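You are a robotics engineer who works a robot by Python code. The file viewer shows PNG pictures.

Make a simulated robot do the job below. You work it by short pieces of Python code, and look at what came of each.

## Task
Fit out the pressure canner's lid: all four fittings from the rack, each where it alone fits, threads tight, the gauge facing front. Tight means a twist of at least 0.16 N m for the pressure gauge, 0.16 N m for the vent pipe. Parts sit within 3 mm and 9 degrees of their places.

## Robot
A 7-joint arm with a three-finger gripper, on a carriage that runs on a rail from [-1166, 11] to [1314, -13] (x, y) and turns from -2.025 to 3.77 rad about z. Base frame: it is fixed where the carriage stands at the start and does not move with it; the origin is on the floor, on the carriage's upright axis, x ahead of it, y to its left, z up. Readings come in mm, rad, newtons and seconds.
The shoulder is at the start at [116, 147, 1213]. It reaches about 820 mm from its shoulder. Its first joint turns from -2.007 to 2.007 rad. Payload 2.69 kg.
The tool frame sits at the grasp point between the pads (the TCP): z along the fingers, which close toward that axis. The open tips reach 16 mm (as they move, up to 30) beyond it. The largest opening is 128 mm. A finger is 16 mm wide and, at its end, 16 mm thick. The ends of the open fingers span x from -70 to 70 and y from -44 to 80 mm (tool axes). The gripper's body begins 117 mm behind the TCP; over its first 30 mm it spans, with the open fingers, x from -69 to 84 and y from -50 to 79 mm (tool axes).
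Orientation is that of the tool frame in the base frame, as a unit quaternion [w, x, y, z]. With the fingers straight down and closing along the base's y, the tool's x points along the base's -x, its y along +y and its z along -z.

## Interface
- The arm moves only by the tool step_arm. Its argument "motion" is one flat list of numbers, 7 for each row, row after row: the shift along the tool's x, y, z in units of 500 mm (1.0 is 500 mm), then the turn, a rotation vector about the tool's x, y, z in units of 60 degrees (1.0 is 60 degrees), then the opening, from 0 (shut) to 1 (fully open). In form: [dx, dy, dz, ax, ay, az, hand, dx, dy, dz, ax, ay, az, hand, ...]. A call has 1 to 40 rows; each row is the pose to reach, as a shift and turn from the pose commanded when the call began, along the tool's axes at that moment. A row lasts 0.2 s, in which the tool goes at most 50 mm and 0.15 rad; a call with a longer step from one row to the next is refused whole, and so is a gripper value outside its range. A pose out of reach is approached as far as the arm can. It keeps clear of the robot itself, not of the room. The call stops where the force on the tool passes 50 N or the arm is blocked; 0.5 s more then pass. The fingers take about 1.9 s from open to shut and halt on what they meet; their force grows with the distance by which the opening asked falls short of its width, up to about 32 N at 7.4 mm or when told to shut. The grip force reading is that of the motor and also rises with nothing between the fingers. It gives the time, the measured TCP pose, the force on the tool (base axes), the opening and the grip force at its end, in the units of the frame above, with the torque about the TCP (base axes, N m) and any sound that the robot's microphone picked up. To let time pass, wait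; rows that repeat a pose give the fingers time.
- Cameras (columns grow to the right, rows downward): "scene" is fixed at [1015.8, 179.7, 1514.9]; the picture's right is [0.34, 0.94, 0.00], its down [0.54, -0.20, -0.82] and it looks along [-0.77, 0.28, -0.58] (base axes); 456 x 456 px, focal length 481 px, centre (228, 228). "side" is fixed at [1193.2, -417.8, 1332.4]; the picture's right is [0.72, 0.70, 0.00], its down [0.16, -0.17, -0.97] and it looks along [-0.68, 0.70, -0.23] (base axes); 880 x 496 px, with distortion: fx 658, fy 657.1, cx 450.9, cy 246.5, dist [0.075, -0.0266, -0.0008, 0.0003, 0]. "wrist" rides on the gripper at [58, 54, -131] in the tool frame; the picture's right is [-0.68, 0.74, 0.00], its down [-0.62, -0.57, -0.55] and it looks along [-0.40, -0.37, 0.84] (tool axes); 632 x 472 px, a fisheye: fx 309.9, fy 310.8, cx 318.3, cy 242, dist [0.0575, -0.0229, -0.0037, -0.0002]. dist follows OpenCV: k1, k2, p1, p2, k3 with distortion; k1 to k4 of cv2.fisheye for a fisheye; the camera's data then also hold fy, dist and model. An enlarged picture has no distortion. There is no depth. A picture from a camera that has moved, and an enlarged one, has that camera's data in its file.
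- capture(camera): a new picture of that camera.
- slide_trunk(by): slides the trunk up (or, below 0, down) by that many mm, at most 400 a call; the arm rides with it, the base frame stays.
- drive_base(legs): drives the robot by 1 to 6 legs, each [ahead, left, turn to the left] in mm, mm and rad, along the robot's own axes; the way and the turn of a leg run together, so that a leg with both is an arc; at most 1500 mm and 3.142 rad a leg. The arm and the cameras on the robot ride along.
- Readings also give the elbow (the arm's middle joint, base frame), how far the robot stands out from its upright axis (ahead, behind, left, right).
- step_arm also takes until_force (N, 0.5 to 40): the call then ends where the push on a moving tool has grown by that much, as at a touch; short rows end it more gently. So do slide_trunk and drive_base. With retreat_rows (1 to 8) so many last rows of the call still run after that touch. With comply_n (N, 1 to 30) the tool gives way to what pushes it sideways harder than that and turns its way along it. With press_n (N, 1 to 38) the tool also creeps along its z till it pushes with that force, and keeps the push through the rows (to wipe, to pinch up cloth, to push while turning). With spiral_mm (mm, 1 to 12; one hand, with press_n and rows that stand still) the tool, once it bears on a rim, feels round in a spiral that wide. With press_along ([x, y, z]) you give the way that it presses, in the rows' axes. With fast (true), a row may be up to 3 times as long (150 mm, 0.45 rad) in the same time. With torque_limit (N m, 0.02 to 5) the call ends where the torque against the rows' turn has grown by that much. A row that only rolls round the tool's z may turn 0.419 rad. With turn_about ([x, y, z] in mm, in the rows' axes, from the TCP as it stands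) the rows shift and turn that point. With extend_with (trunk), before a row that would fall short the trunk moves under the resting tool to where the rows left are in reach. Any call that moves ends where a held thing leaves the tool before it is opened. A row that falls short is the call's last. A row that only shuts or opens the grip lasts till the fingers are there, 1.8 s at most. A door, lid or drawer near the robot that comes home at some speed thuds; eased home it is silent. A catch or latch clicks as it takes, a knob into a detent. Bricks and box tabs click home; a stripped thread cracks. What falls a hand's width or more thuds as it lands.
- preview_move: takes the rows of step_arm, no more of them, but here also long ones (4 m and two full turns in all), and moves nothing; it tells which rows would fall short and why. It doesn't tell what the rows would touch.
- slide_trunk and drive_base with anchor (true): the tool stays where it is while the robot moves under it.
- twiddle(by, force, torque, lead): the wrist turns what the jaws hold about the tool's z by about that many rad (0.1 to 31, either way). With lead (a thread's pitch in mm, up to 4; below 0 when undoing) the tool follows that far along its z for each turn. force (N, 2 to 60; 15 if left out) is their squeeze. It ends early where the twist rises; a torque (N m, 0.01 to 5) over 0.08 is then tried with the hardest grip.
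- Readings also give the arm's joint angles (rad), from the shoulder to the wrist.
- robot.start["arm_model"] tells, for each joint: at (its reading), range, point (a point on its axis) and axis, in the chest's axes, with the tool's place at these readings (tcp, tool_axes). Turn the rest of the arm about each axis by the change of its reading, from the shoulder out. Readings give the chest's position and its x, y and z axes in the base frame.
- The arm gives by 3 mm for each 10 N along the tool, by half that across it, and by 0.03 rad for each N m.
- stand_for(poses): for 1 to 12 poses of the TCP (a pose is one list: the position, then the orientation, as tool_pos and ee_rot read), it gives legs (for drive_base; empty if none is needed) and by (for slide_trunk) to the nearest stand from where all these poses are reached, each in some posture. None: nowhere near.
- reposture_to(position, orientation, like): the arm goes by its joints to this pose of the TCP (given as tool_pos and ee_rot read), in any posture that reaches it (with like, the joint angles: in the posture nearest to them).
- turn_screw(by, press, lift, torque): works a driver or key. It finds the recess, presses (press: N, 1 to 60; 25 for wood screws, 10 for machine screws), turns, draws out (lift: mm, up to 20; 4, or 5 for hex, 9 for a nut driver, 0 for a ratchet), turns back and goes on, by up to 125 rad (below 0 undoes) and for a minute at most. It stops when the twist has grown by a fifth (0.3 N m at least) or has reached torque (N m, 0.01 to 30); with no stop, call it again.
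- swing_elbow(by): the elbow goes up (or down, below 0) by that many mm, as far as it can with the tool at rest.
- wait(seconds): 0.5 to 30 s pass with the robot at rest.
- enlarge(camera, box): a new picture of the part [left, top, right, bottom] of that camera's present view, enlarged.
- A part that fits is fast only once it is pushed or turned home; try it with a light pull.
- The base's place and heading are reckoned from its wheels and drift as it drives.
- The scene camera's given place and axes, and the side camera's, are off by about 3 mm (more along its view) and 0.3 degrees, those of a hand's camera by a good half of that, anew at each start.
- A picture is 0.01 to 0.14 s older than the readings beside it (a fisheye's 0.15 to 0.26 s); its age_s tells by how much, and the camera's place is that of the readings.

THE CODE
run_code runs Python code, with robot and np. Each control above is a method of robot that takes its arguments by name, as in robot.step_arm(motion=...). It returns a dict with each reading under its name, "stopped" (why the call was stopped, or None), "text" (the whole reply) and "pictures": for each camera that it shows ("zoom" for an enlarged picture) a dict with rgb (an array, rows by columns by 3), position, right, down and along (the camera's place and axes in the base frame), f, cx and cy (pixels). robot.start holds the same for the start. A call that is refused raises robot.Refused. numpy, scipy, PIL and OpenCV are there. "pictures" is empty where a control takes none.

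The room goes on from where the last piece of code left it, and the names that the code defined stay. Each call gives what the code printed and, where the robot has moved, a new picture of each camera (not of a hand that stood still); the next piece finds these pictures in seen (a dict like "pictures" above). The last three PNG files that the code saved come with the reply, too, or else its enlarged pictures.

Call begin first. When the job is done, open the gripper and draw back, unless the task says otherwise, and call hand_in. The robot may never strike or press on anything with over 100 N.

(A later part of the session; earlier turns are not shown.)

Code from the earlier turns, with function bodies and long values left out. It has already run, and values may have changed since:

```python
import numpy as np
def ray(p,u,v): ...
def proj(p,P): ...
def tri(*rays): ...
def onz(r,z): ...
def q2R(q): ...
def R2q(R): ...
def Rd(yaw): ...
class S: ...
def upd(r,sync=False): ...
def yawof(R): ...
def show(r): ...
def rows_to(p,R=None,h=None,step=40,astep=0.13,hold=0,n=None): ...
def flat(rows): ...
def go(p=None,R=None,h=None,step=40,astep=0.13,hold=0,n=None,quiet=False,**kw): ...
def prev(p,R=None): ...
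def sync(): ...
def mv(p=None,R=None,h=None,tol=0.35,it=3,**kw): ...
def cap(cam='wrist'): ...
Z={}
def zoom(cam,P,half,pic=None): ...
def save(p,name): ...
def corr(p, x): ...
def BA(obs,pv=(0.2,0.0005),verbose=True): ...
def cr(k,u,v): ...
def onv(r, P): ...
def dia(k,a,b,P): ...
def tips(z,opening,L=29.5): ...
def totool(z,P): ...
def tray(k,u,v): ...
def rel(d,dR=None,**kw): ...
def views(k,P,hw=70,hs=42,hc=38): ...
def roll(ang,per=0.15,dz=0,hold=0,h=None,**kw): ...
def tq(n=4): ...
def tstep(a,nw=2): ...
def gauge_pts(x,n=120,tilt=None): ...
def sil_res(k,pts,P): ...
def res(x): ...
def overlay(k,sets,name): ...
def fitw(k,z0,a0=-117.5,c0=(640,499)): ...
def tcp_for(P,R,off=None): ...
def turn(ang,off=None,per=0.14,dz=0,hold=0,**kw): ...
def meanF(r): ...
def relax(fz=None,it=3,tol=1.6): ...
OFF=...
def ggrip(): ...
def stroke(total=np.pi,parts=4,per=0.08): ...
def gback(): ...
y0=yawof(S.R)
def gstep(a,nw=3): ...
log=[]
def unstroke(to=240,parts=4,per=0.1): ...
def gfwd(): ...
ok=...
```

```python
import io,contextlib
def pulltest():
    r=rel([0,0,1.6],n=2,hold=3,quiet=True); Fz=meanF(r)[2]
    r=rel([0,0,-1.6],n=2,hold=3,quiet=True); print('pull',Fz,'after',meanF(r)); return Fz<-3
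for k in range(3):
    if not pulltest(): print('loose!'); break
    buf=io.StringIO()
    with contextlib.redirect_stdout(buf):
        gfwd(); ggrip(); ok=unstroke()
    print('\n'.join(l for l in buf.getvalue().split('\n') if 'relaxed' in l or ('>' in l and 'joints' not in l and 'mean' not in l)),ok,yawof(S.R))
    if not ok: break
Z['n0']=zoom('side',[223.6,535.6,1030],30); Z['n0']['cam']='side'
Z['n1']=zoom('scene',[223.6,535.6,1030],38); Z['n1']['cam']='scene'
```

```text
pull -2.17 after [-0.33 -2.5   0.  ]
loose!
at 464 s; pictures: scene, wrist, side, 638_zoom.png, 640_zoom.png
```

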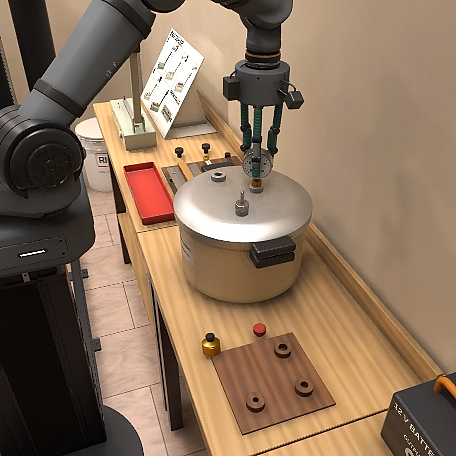

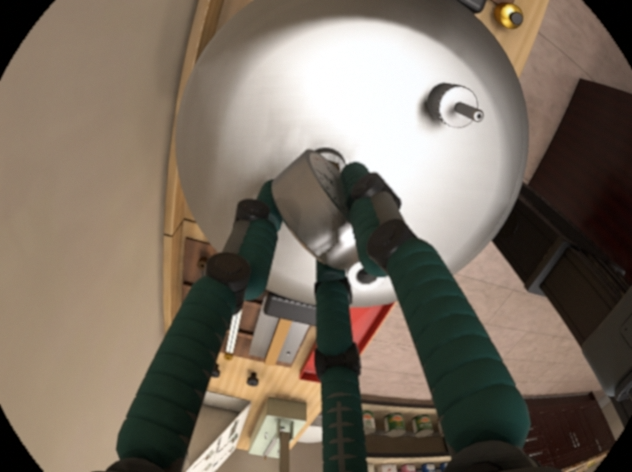

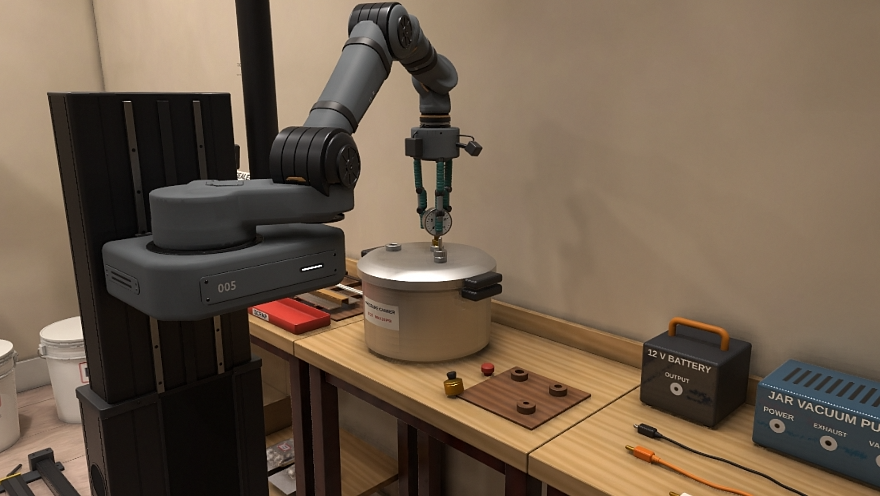

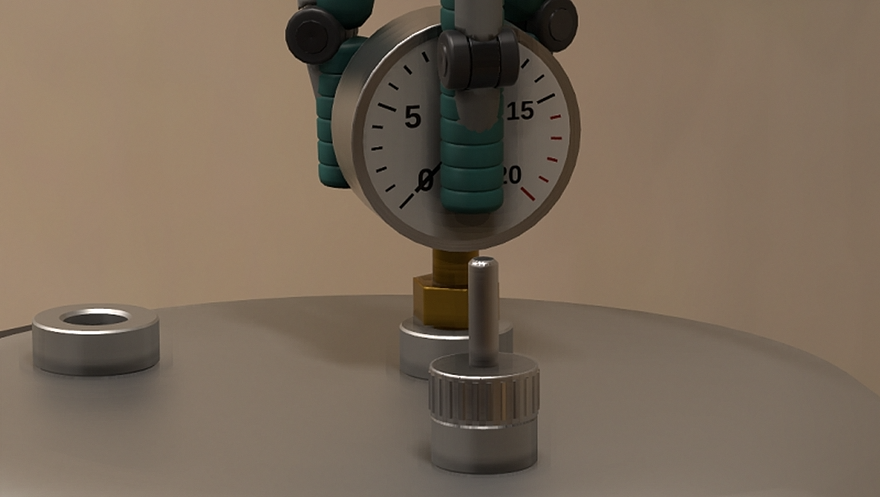

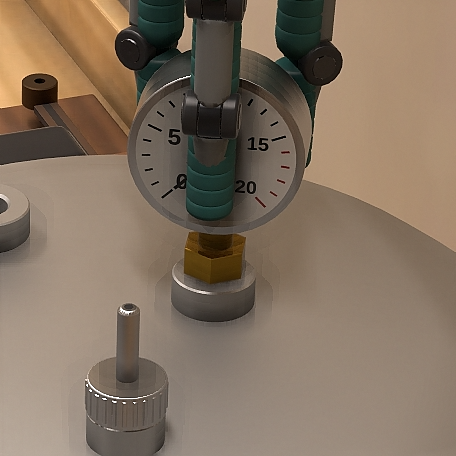

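```python
def pulltest(d=2.6):
    r=rel([0,0,d],n=2,hold=3,quiet=True); Fz=meanF(r)[2]
    r=rel([0,0,-d],n=2,hold=3,quiet=True); print('pull',Fz,'after',meanF(r)); return Fz<-3
def quietly(f,*a,**k):
    buf=io.StringIO()
    with contextlib.redirect_stdout(buf): out=f(*a,**k)
    L=[l for l in buf.getvalue().split('\n') if 'relaxed' in l or ('>' in l and 'joints' not in l and 'mean' not in l)]
    if L: print('\n'.join(L))
    return out
for k in range(3):
    if not pulltest(): print('loose!'); break
    quietly(gfwd); quietly(ggrip); ok=quietly(unstroke); print(k,ok,yawof(S.R))
    if not ok: break
Z['n0']=zoom('side',[223.6,535.6,1030],30); Z['n0']['cam']='side'
Z['n1']=zoom('scene',[223.6,535.6,1030],38); Z['n1']['cam']='scene'
```

```text
pull -6.79 after [-2.07 -2.07 -0.02]
   relaxed F [0.31 0.5  0.02] T [0.07, -0.01, -0.04] pos [230.7, 532.2, 1070.3]
   relaxed F [ 0.02 -0.9  -0.1 ] T [0.0, 0.0, 0.0] pos [232.2, 537.9, 1070.8]
   relaxed F [0.55 0.46 0.28] T [-0.02, 0.01, 0.04] pos [228.4, 541.7, 1070.7]
   relaxed F [-0.48 -0.37 -0.02] T [0.0, 0.02, 0.01] pos [222.9, 541.2, 1071.7]
   relaxed F [-0.97 -0.92  0.03] T [0.05, 0.0, 0.03] pos [218.6, 540.0, 1070.4]
0 True -119.99834594790131
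pull -7.99 after [-0.05 -3.88 -0.19]
   relaxed F [-0.51  0.43 -0.6 ] T [0.05, 0.06, 0.0] pos [231.3, 533.3, 1071.5]
   relaxed F [-0.88  0.48  0.3 ] T [0.01, 0.02, 0.0] pos [230.7, 539.3, 1071.2]
   relaxed F [-0.97  0.06  0.12] T [0.0, 0.01, 0.02] pos [227.4, 541.5, 1072.4]
   relaxed F [ 0.86 -1.2  -0.12] T [0.01, 0.02, 0.03] pos [222.4, 542.2, 1072.4]
   relaxed F [0.66 0.16 0.74] T [-0.07, -0.21, 0.05] pos [218.3, 537.8, 1073.0]
1 True -119.99834594790131
pull -7.66 after [ 0.81  1.76 -3.06]
   relaxed F [-0.44 -0.12  0.03] T [0.02, 0.03, 0.0] pos [230.3, 530.7, 1072.6]
   relaxed F [0.7  0.55 0.28] T [0.01, 0.03, 0.01] pos [231.9, 536.1, 1073.2]
   relaxed F [ 0.72 -0.41 -0.16] T [0.0, -0.04, 0.05] pos [229.5, 540.9, 1073.5]
   relaxed F [0.52 0.89 0.  ] T [-0.05, -0.21, 0.06] pos [224.2, 541.6, 1074.0]
   relaxed F [-0.09  0.    0.05] T [0.0, 0.0, 0.04] pos [220.4, 539.9, 1072.5]
2 True -119.99848714266511
at 554 s; pictures: scene, wrist, side, 715_zoom.png, 717_zoom.png
```

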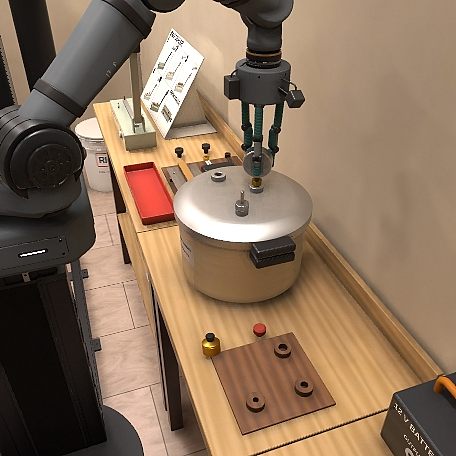

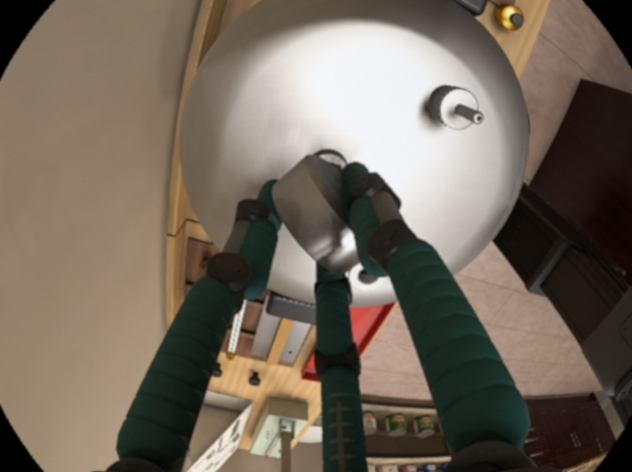

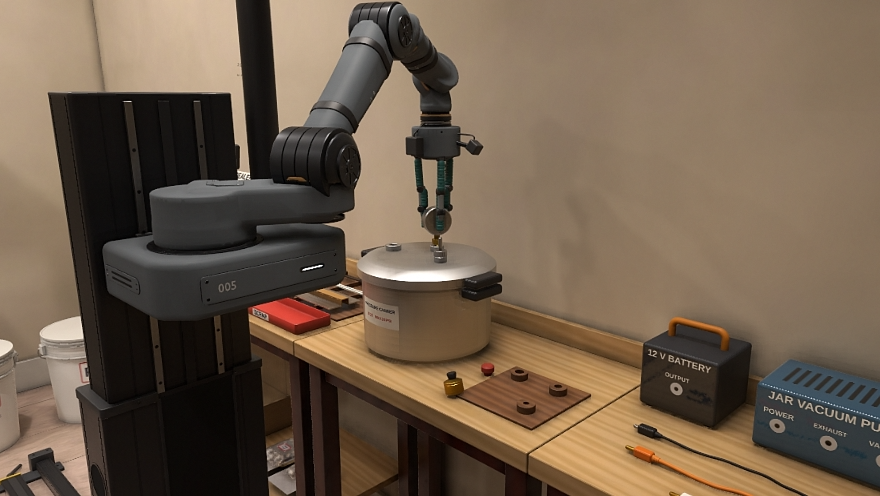

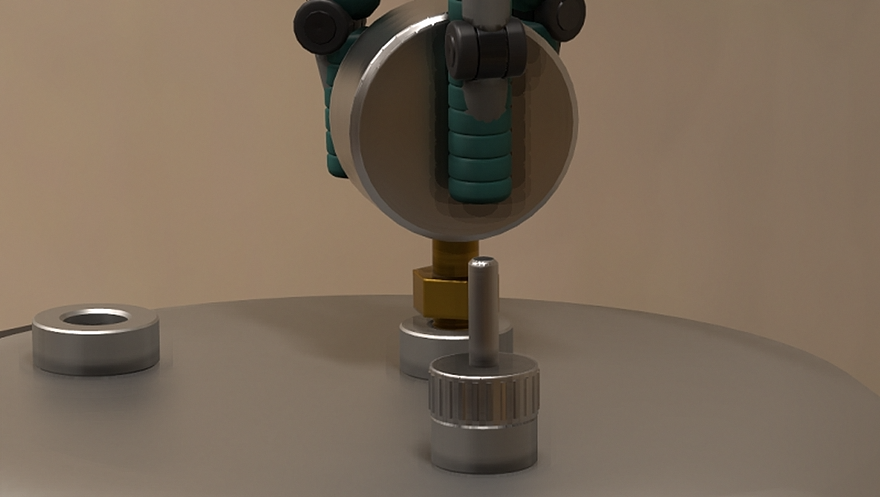

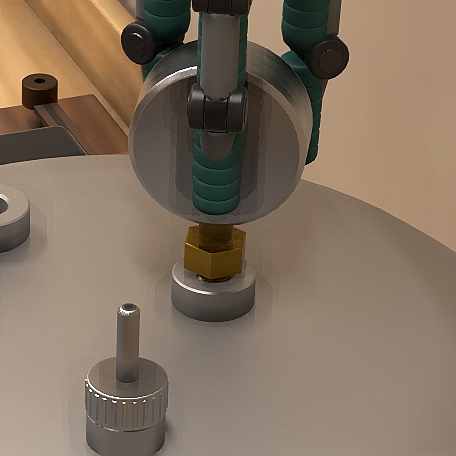

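```python
if pulltest():
    quietly(gfwd); quietly(ggrip); ok=quietly(unstroke,to=150,parts=2)
    r=rel([0,0,2.0],n=2,hold=3)
    for i in range(14):
        y=yawof(S.R)%360
        if y>246: break
        r=quietly(turn,-np.radians(8),per=0.07,dz=-0.03,hold=3)
        F=meanF(r); print('yaw %.1f'%(yawof(S.R)%360),F,r['tool_pos'])
        if F[2]>-2.2:
            r=rel([0,0,1.2],n=1,hold=3,quiet=True); F=meanF(r); print('   more pull',F,r['tool_pos'])
            if F[2]>-2.2: print('free'); break
Z['n0']=zoom('side',[223.6,535.6,1030],30); Z['n0']['cam']='side'
Z['n1']=zoom('scene',[223.6,535.6,1030],38); Z['n1']['cam']='scene'
```

```text
pull -5.16 after [-2.4  -0.14 -0.71]
   relaxed F [-0.19 -0.58  0.01] T [0.04, 0.07, 0.0] pos [230.9, 533.2, 1073.1]
   relaxed F [-0.74  0.09 -0.18] T [0.01, -0.01, 0.02] pos [231.2, 538.5, 1073.9]
   relaxed F [-1.35  0.39 -0.23] T [-0.05, 0.0, 0.01] pos [226.7, 542.9, 1073.4]
t 576.2 pos [226.7, 542.9, 1073.4] yaw 149.6 z [ 0.002 -0.007 -1.   ] F [-0.9, -3.2, -5.4] T [0.05, 0.06, 0.01] open 36.6 gf 28.7 stop None 
   q [-1.087, -0.846, 0.693, 1.321, -0.375, 1.339, -1.056]
   > mean force: [-1.66, -2.19, -4.76]
   > joints allow a turn about the tool's z of: [4.014, -1.92]
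yaw 157.7 [-1.69 -2.78 -5.03] [225.3, 542.3, 1073.5]
yaw 165.6 [-1.87 -2.44 -5.27] [224.9, 542.3, 1073.3]
yaw 174.0 [-2.1  -3.82 -5.11] [224.7, 542.7, 1073.5]
yaw 181.6 [-1.79 -3.71 -4.82] [224.5, 542.4, 1073.5]
yaw 189.6 [-1.61 -2.74 -5.04] [223.0, 542.2, 1073.7]
yaw 197.7 [-1.88 -3.1  -5.14] [222.8, 542.1, 1072.8]
yaw 206.1 [-1.49 -4.53 -5.57] [221.3, 541.0, 1072.7]
yaw 214.0 [-2.54 -3.93 -5.16] [220.0, 540.3, 1073.5]
yaw 221.8 [-1.42 -3.44 -1.49] [219.9, 540.6, 1075.4]
   more pull [-1.14 -3.19 -2.16] [219.9, 540.9, 1075.8]
free
at 587 s; pictures: scene, wrist, side, 746_zoom.png, 748_zoom.png
```

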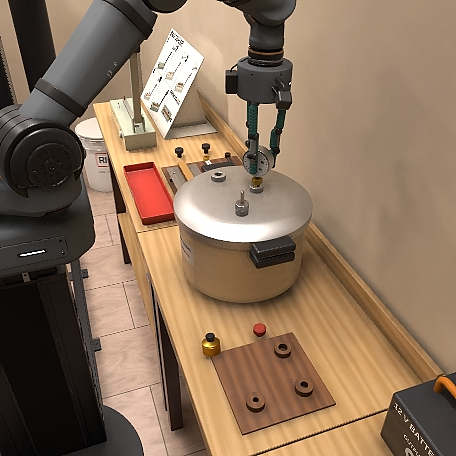

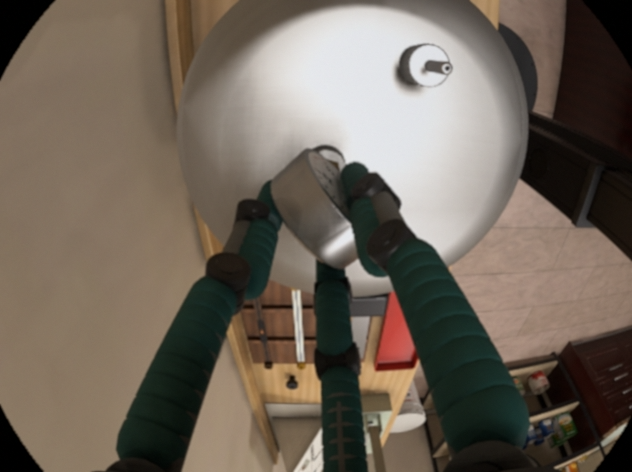

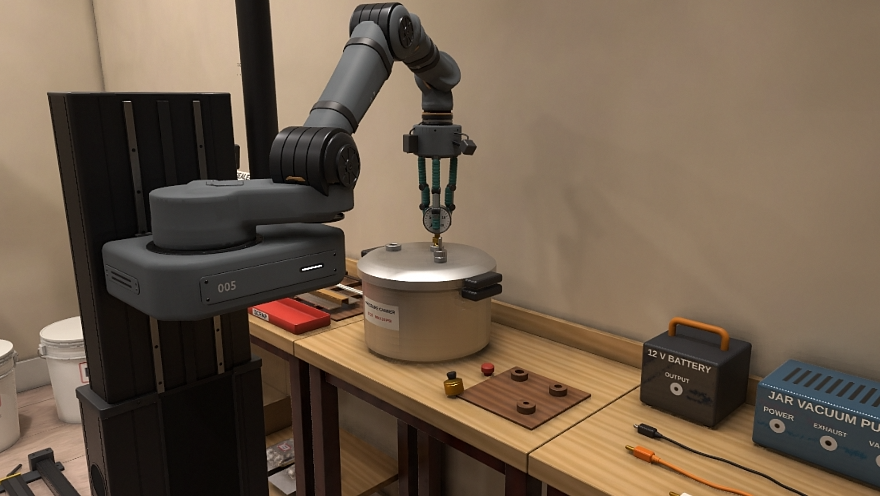

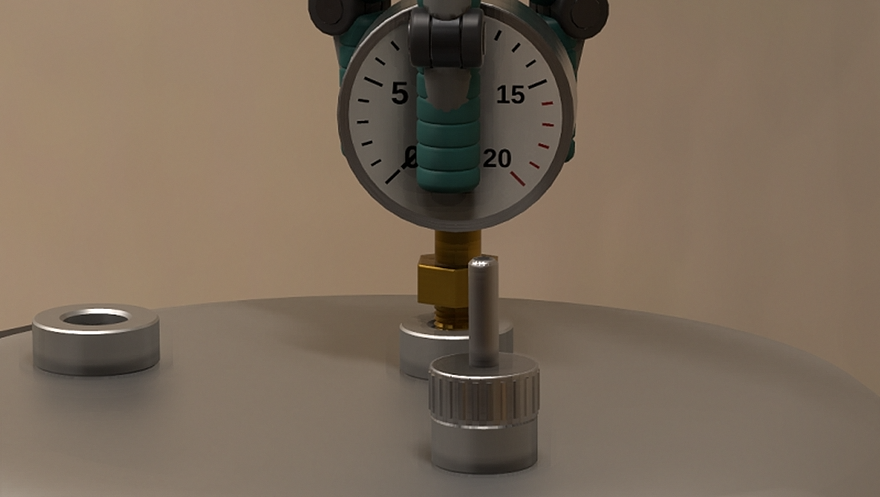

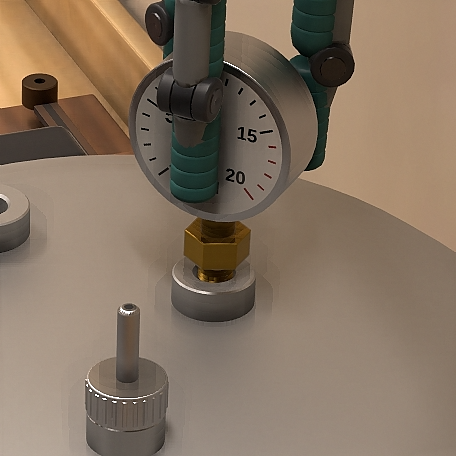

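```python
relax()
r=rel([0,0,5],n=3,hold=2)
r=turn(np.radians(yawof(S.R)%360-172),per=0.1,hold=2)
views('v',[223.6,535.6,1030],hw=85,hs=30,hc=38)
```

```text
relaxed F [-0.7  -1.19 -0.76] T [-0.04, 0.05, 0.0] pos [218.6, 539.1, 1076.0]
t 590.4 pos [219.3, 541.1, 1080.9] yaw -138.2 z [-0.    -0.004 -1.   ] F [0.2, -0.6, -0.4] T [0.0, 0.04, 0.0] open 36.6 gf 28.0 stop None 
   q [-1.087, -0.864, 0.686, 1.297, -0.387, 1.374, -2.313]
   > mean force: [0.0, -0.32, -1.1]
   > joints allow a turn about the tool's z of: [5.236, -0.698]
t 592.8 pos [224.7, 543.2, 1081.5] yaw 172.3 z [-0.004 -0.004 -1.   ] F [-1.0, 0.1, -1.3] T [0.04, 0.0, 0.04] open 36.6 gf 28.1 stop None 
   q [-1.093, -0.843, 0.681, 1.306, -0.384, 1.368, -1.461]
   > mean force: [-0.02, -0.11, -1.16]
   > joints allow a turn about the tool's z of: [4.363, -1.396]
   stem at [ 223.8  536.8 1081.5]
at 593 s; pictures: scene, wrist, side, 756_zoom.png, 758_zoom.png, 760_zoom.png
```

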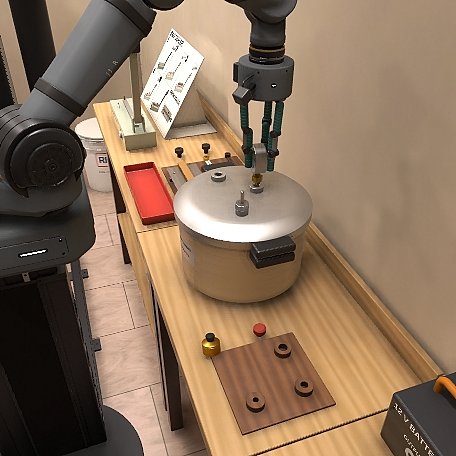

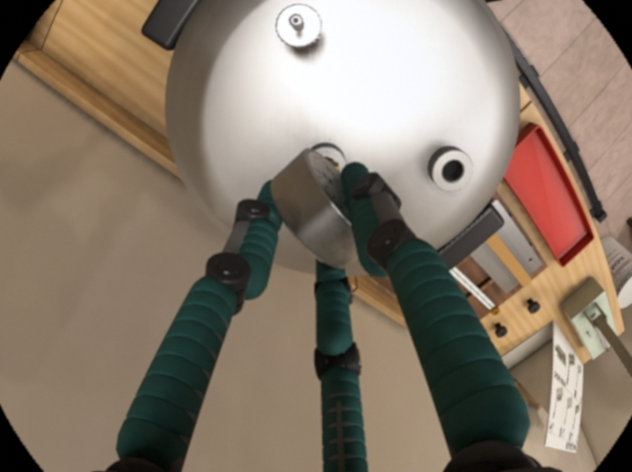

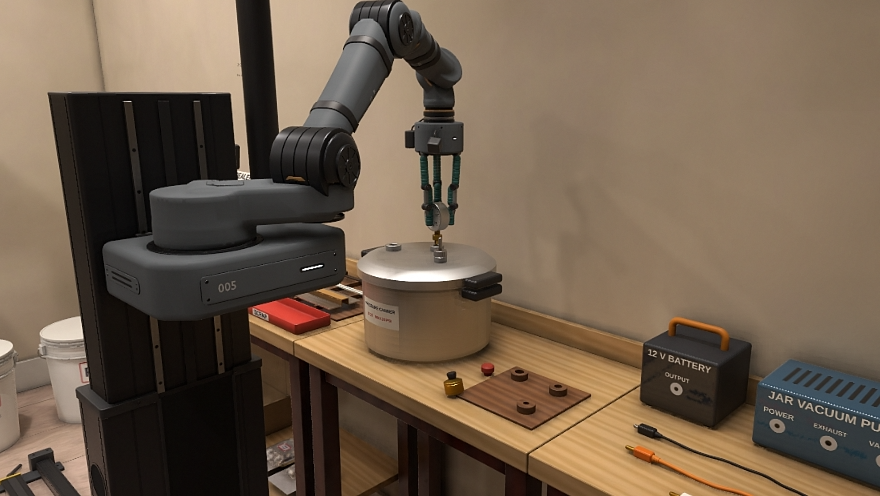

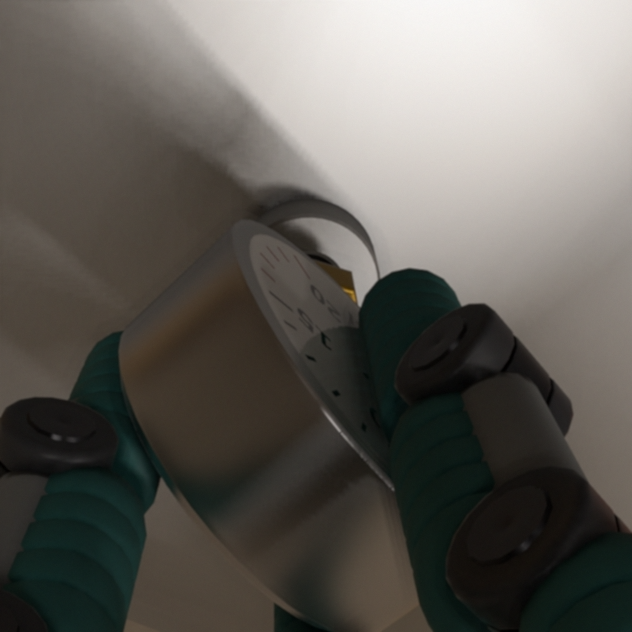

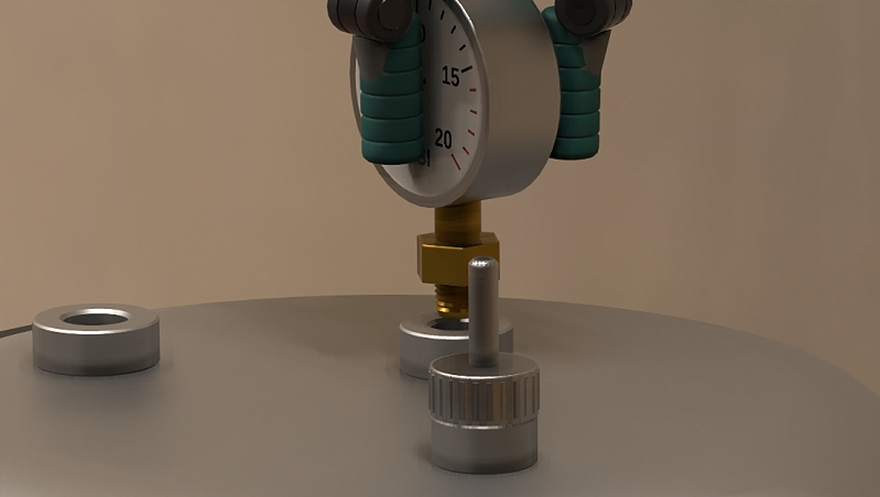

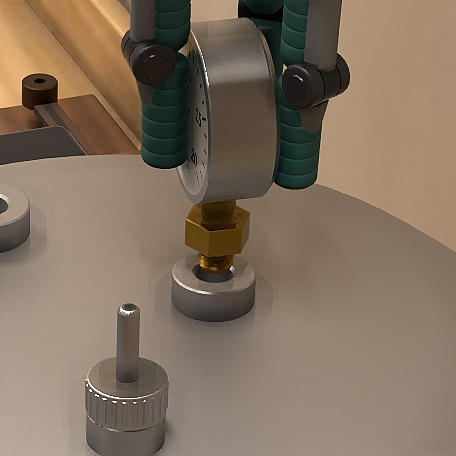

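```python
r=rel([0.1,-0.8,0],n=1,hold=2)
r=rel([0,0,-11],n=11,until_force=5)
r=roll(0,hold=8,press_n=5)
relax()
Z['n0']=zoom('side',[223.6,535.6,1030],30); Z['n0']['cam']='side'
Z['n1']=zoom('scene',[223.6,535.6,1030],38); Z['n1']['cam']='scene'
```

```text
t 593.5 pos [224.7, 541.1, 1081.5] yaw 172.3 z [-0.004 -0.004 -1.   ] F [0.0, 0.7, -1.7] T [0.0, -0.01, 0.0] open 36.6 gf 28.2 stop None 
   q [-1.089, -0.848, 0.679, 1.311, -0.382, 1.365, -1.459]
   > mean force: [0.41, -0.41, -1.0]
   > joints allow a turn about the tool's z of: [4.363, -1.396]
t 596.0 pos [224.3, 542.6, 1073.4] yaw 171.9 z [-0.002 -0.004 -1.   ] F [0.5, 1.5, -2.7] T [-0.02, 0.03, 0.01] open 36.6 gf 28.1 stop stopped in row 10: the force on the tool changed by as much as was asked; the commanded pose now lies on the row's line, as far along as the tool got 
   q [-1.082, -0.857, 0.691, 1.319, -0.372, 1.335, -1.438]
   > joints allow a turn about the tool's z of: [4.363, -1.571]
   > stopped in row 10: the force on the tool changed by as much as was asked; the commanded pose now lies on the row's line, as far along as the tool got
t 598.0 pos [224.3, 542.6, 1073.4] yaw 171.9 z [-0.004 -0.004 -1.   ] F [-0.4, 3.9, 5.0] T [-0.12, 0.01, 0.0] open 36.6 gf 27.9 stop None 
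   q [-1.082, -0.857, 0.693, 1.318, -0.372, 1.335, -1.44]
   > mean force: [-0.74, 3.49, 3.91]
   > joints allow a turn about the tool's z of: [4.363, -1.571]
   relaxed F [0.47 0.54 4.01] T [-0.05, 0.01, -0.02] pos [224.3, 542.6, 1073.4]
at 599 s; pictures: scene, wrist, side, 768_zoom.png, 770_zoom.png
```

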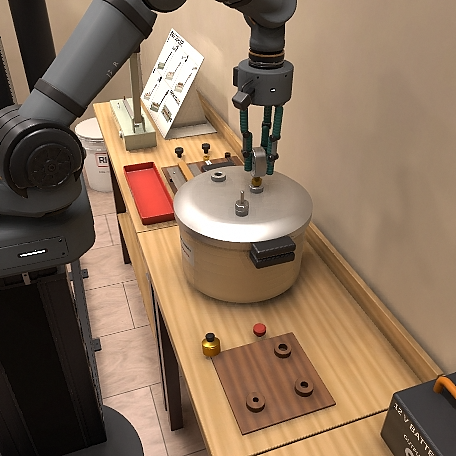

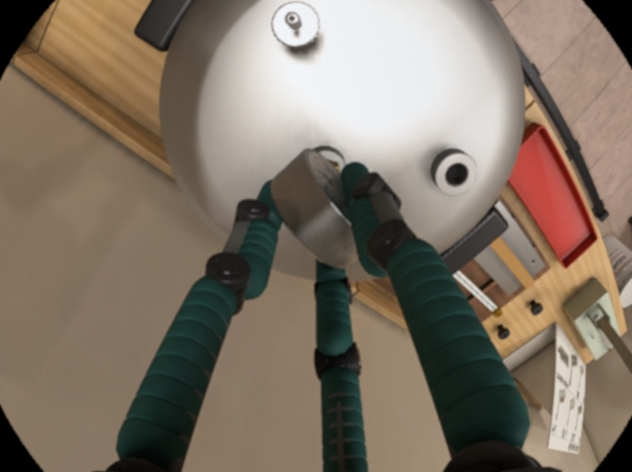

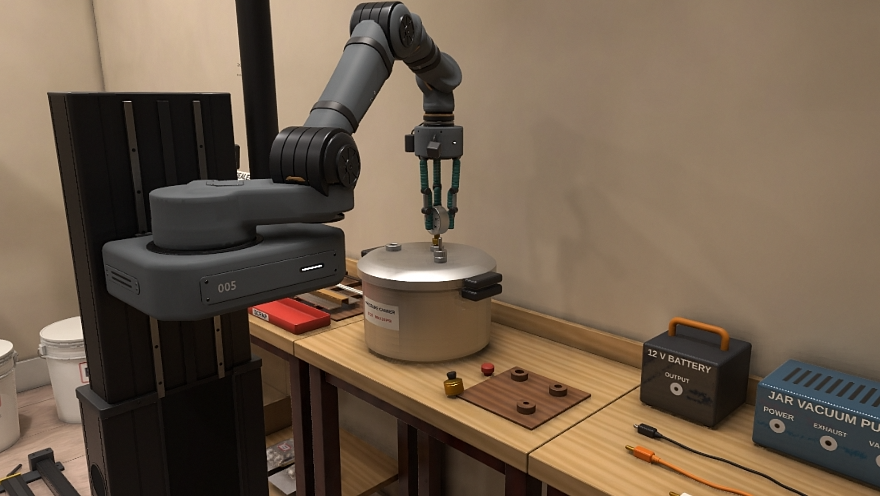

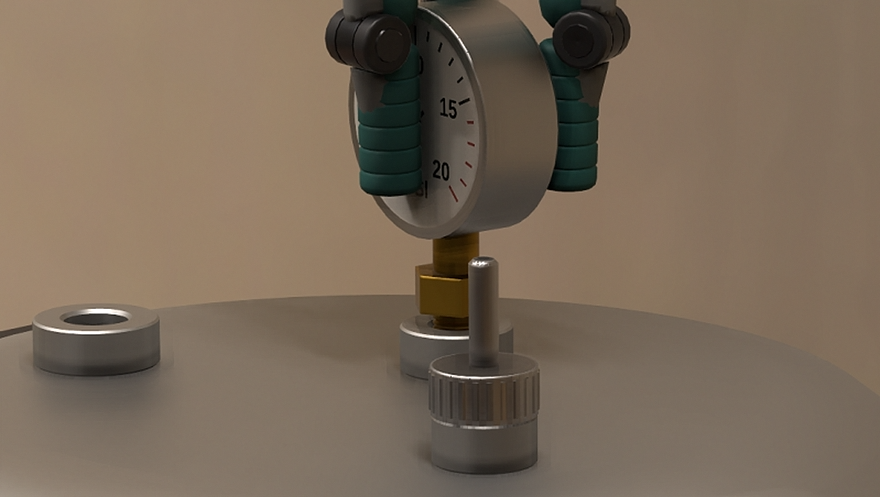

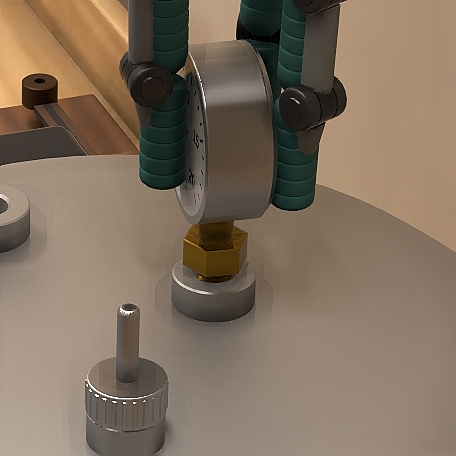

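```python
quietly(stroke,np.radians(61.9),parts=2,per=0.08)
quietly(relax,fz=0)
ok=pulltest(); print('engaged',ok,yawof(S.R))
if ok:
    ok=quietly(stroke,np.radians(yawof(S.R)+70.3),parts=4,per=0.1); print(ok,yawof(S.R))
Z['n0']=zoom('side',[223.6,535.6,1030],30); Z['n0']['cam']='side'
```

```text
relaxed F [-0.09  1.19  3.06] T [-0.07, -0.04, 0.03] pos [228.2, 542.6, 1074.9]
   relaxed F [0.87 0.9  0.64] T [0.02, 0.01, -0.04] pos [230.6, 540.0, 1074.5]
   relaxed F [ 0.6   0.2  -0.28] T [0.02, 0.04, -0.08] pos [230.6, 540.0, 1074.5]
pull -5.57 after [-0.05 -1.15 -1.09]
engaged True 110.04468447529882
   relaxed F [ 0.95 -0.28  0.02] T [-0.01, 0.05, 0.0] pos [232.1, 533.2, 1073.3]
   relaxed F [ 0.91 -0.71  1.94] T [0.25, -0.12, -0.02] pos [227.6, 530.5, 1073.6]
   relaxed F [-0.52 -0.95 -0.32] T [-0.01, 0.0, -0.01] pos [222.8, 529.7, 1073.3]
   relaxed F [-1.1  -1.15  2.93] T [-0.15, -0.29, 0.03] pos [218.5, 532.1, 1073.2]
True -70.20913438107985
at 627 s; pictures: scene, wrist, side, 799_zoom.png
```

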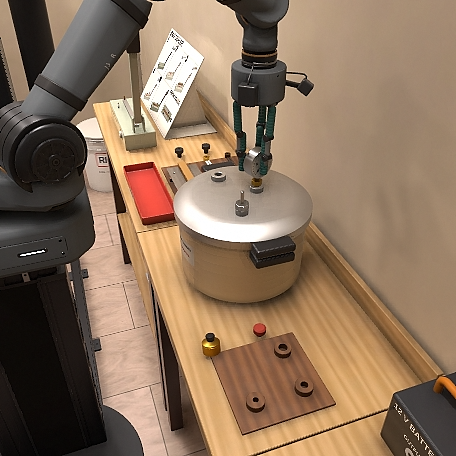

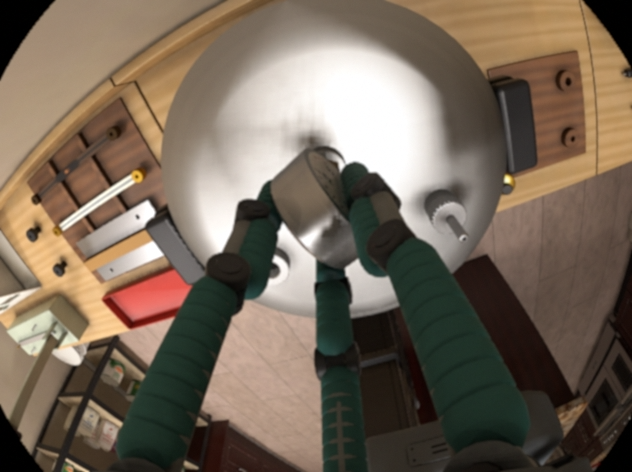

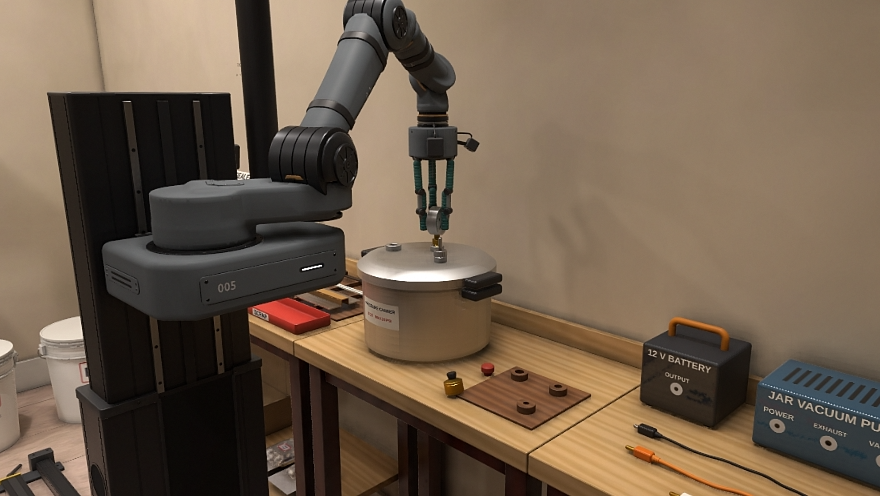

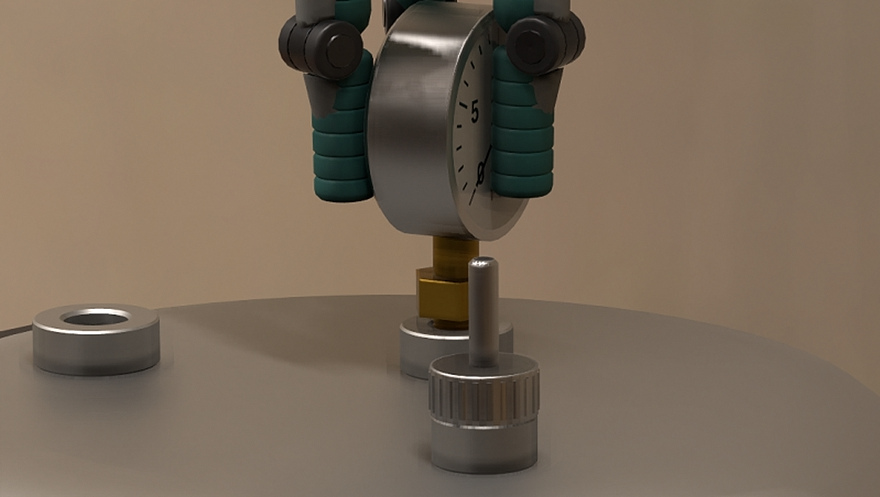

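```python
for k in range(4):
    quietly(gback); quietly(ggrip)
    ok=quietly(stroke,np.radians(yawof(S.R)+70.3),parts=4,per=0.1); print(k,ok,yawof(S.R))
    if not ok: break
Z['n0']=zoom('side',[223.6,535.6,1030],30); Z['n0']['cam']='side'
Z['n1']=zoom('scene',[223.6,535.6,1030],38); Z['n1']['cam']='scene'
```

```text
relaxed F [-0.5  -0.21 -0.21] T [0.01, 0.03, 0.01] pos [231.7, 537.7, 1072.4]
   relaxed F [-1.    0.29  5.04] T [-0.06, 0.01, 0.02] pos [230.2, 531.4, 1071.6]
   relaxed F [-1.16 -0.21  3.05] T [0.23, -0.08, 0.0] pos [226.5, 529.0, 1072.6]
   relaxed F [-0.1   0.46  2.14] T [0.23, -0.12, -0.02] pos [221.4, 530.3, 1072.3]
   relaxed F [0.13 1.08 3.08] T [-0.01, -0.03, 0.03] pos [218.7, 535.0, 1071.5]
0 True -70.04959019850943
   relaxed F [0.98 0.04 0.03] T [0.02, 0.05, 0.0] pos [230.6, 539.2, 1073.3]
   relaxed F [0.57 0.3  2.84] T [0.01, 0.03, 0.04] pos [231.1, 533.9, 1071.9]
   relaxed F [ 0.96 -0.92  5.16] T [-0.03, -0.04, 0.05] pos [227.8, 529.2, 1073.2]
   relaxed F [ 0.17 -0.12  2.84] T [-0.01, -0.01, 0.01] pos [223.0, 528.0, 1073.6]
   relaxed F [-0.24 -0.23  3.12] T [-0.1, -0.22, 0.05] pos [218.8, 531.9, 1072.8]
1 True -70.46247624298843
   relaxed F [-0.07  0.05 -0.23] T [-0.03, 0.03, -0.04] pos [231.0, 536.7, 1070.0]
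   relaxed F [-0.15  0.4   2.83] T [-0.04, -0.03, 0.03] pos [229.6, 532.1, 1072.3]
   relaxed F [-1.53  0.03  2.65] T [0.01, 0.01, 0.0] pos [226.8, 528.9, 1071.8]
   relaxed F [-0.79  0.17  5.16] T [-0.03, -0.03, 0.02] pos [222.2, 529.2, 1070.3]
   relaxed F [-0.54  1.41  2.73] T [-0.02, -0.03, 0.03] pos [218.1, 534.2, 1071.1]
2 True -70.20933496589295
   relaxed F [-0.15  0.16 -0.18] T [0.01, 0.01, -0.05] pos [230.5, 538.1, 1070.3]
   relaxed F [-0.18  1.37  3.21] T [0.03, 0.04, 0.0] pos [231.4, 533.6, 1069.6]
   relaxed F [ 0.85 -0.93  2.95] T [0.04, 0.0, 0.01] pos [228.1, 530.8, 1070.4]
   relaxed F [0.13 0.18 2.63] T [-0.01, 0.02, -0.03] pos [221.6, 529.3, 1069.4]
   relaxed F [-0.46 -0.82  2.74] T [-0.02, -0.02, 0.05] pos [219.0, 532.5, 1070.0]
3 True -70.46293067590192
at 728 s; pictures: scene, wrist, side, 879_zoom.png, 881_zoom.png
```

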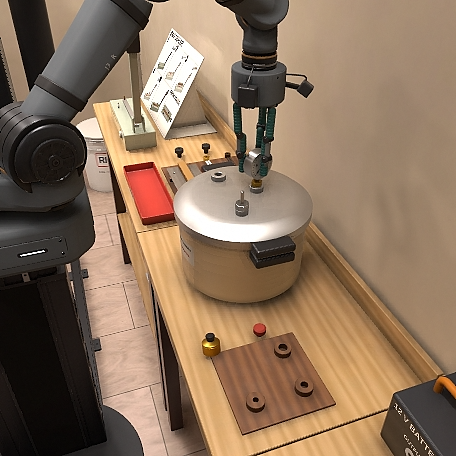

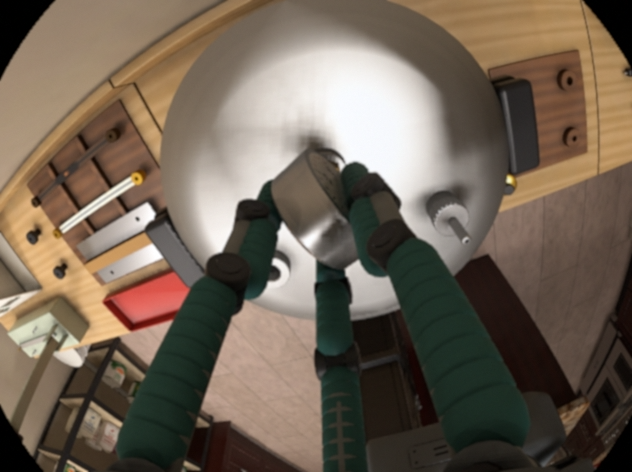

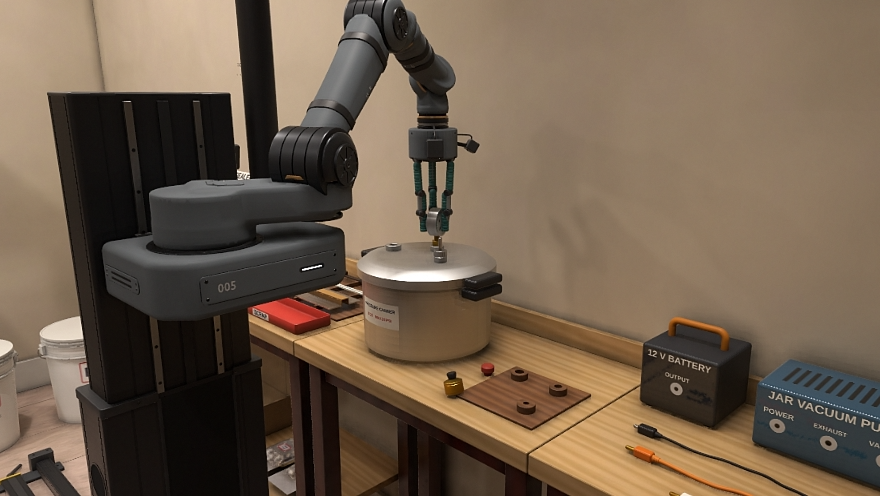

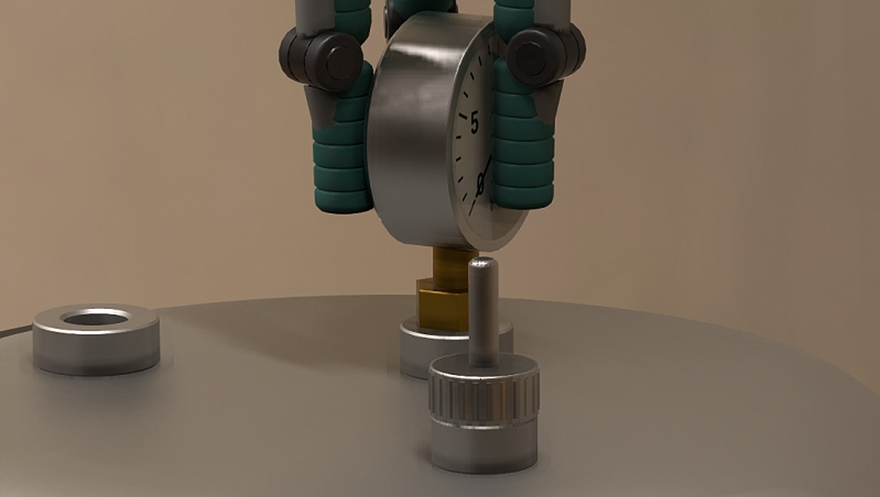

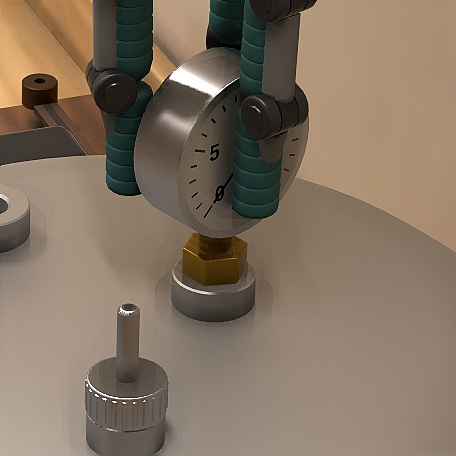

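```python
quietly(gback); quietly(ggrip)
ok=quietly(stroke,np.radians(yawof(S.R)-22),parts=3,per=0.06); print(ok,yawof(S.R))
quietly(relax,fz=0.5)
for i in range(20):
    y=yawof(S.R)
    if y<0.2: break
    t=gstep(min(0.04,np.radians(y+0.4)))
    if t>0.32: break
tq(6)
Z['n0']=zoom('side',[223.6,535.6,1030],30); Z['n0']['cam']='side'
```

```text
relaxed F [-0.51  0.11  0.08] T [0.01, 0.01, -0.01] pos [231.6, 536.4, 1069.6]
   relaxed F [-0.57 -1.23  3.  ] T [-0.02, 0.01, 0.04] pos [230.6, 533.1, 1070.6]
   relaxed F [-0.94 -0.05  2.78] T [-0.03, 0.02, 0.04] pos [229.9, 531.6, 1069.9]
   relaxed F [-1.12  0.47  5.14] T [-0.05, 0.0, 0.04] pos [226.7, 529.2, 1069.0]
True 22.147936857696024
   relaxed F [-0.9   0.25  0.86] T [0.01, 0.0, -0.04] pos [226.7, 529.2, 1069.0]
yaw 19.5 Tz [0.02, 0.0, -0.04, -0.02] about stem 0.003 F [ 2.39 -0.85  0.1 ] open 37.0 []
yaw 17.7 Tz [0.07, 0.03, 0.06, 0.06] about stem 0.068 F [ 2.47 -1.17 -0.35] open 37.0 []
yaw 15.4 Tz [0.09, 0.09, 0.08, 0.1] about stem 0.089 F [-0.19 -0.03  0.32] open 37.0 []
yaw 12.9 Tz [0.12, 0.1, 0.11, 0.06] about stem 0.106 F [ 1.67 -1.5   0.09] open 37.0 []
yaw 10.8 Tz [0.15, 0.13, 0.11, 0.13] about stem 0.126 F [-0.66 -0.14  0.01] open 37.0 []
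yaw 8.5 Tz [0.18, 0.14, 0.14, 0.18] about stem 0.167 F [ 1.16 -0.55  2.47] open 37.0 []
yaw 6.3 Tz [0.19, 0.21, 0.18, 0.19] about stem 0.196 F [0.47 0.53 2.87] open 37.0 []
yaw 4.2 Tz [0.2, 0.24, 0.18, 0.18] about stem 0.201 F [0.14 0.04 2.84] open 37.0 []
yaw 1.8 Tz [0.23, 0.23, 0.21, 0.21] about stem 0.217 F [-0.44 -0.33  0.03] open 37.0 []
yaw -0.3 Tz [0.23, 0.27, 0.24, 0.25] about stem 0.246 F [-0.26  2.8   0.38] open 37.0 []
torque mean [0.012 0.    0.242] z [0.26 0.24 0.2  0.23 0.25 0.27] yaw -0.3 F [0.5, 1.4, 0.6]
at 778 s; pictures: scene, wrist, side, 949_zoom.png
```

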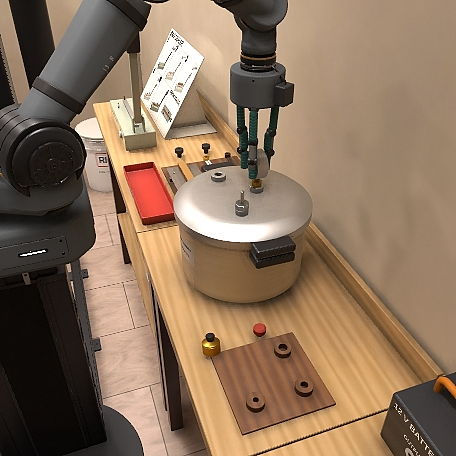

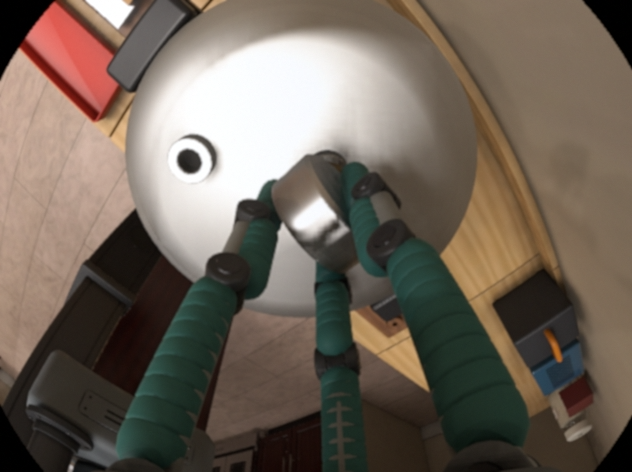

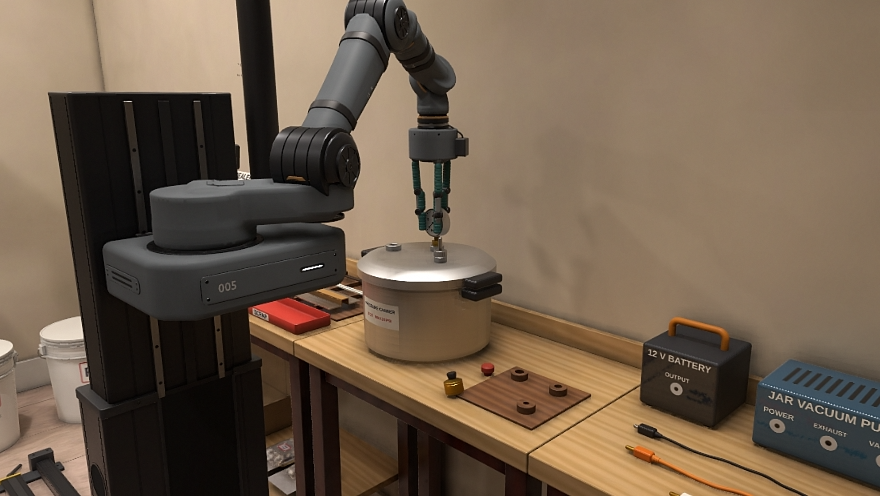

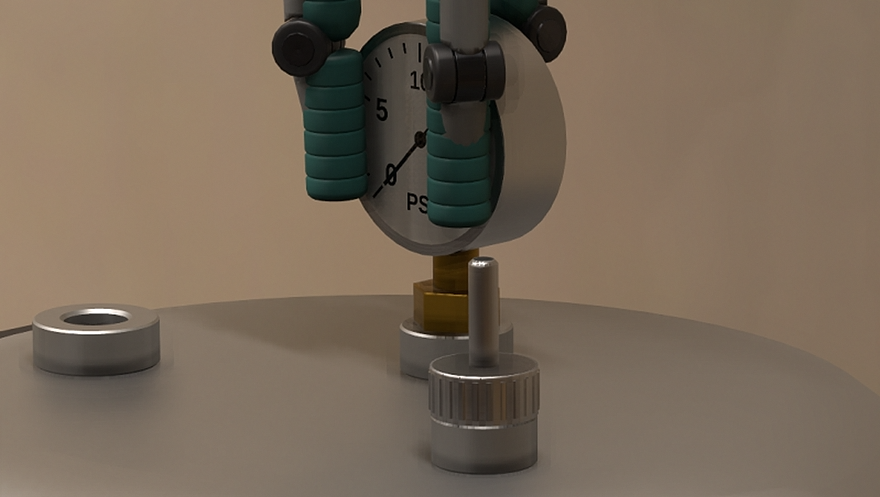

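```python
quietly(relax,fz=0)
r=go(h=64/128,hold=3)
r=rel([0,0,110],step=15,hold=1)
views('w',[223.6,520,1045],hw=100,hs=45,hc=50)
for a_,b_ in [((690,312),(267,308)),((835,270),(381,286))]:
    print(tri(cr('D',*a_),cr('C',*b_)))
for u,v in [(33,521),(152,610),(188,580),(66,479)]: print(onz(cr('f1',u,v),975))
```

```text
relaxed F [-0.04  0.53  0.51] T [0.03, -0.02, 0.28] pos [224.2, 529.3, 1070.6]
t 780.8 pos [224.2, 529.3, 1070.6] yaw -0.9 z [-0.002  0.002 -1.   ] F [-0.2, 0.3, 0.6] T [0.0, 0.0, -0.05] open 63.7 gf 0.0 stop None 
   q [-1.11, -0.836, 0.639, 1.44, -0.346, 1.248, 1.616]
   > mean force: [0.26, 0.07, 0.07]
   > joints allow a turn about the tool's z of: [1.396, -4.538]
t 782.8 pos [221.3, 528.8, 1181.1] yaw -0.9 z [-0.002  0.004 -1.   ] F [0.2, 0.5, -0.4] T [0.0, -0.01, -0.01] open 63.7 gf 0.1 stop None 
   q [-1.243, -0.668, 0.511, 1.19, -0.529, 1.726, 1.396]
   > joints allow a turn about the tool's z of: [1.571, -4.363]
(array([395.9, 467.5, 977.9]), [0.53, 0.53])
(array([399.1, 541. , 978.1]), [0.22, 0.22])
[397.30895303 466.38394124 975.        ]
[399.12802917 542.88734053 975.        ]
[369.30926331 542.44945146 975.        ]
[365.8011636  463.44103745 975.        ]
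at 783 s; pictures: scene, wrist, side, 956_zoom.png, 958_zoom.png, 960_zoom.png
```

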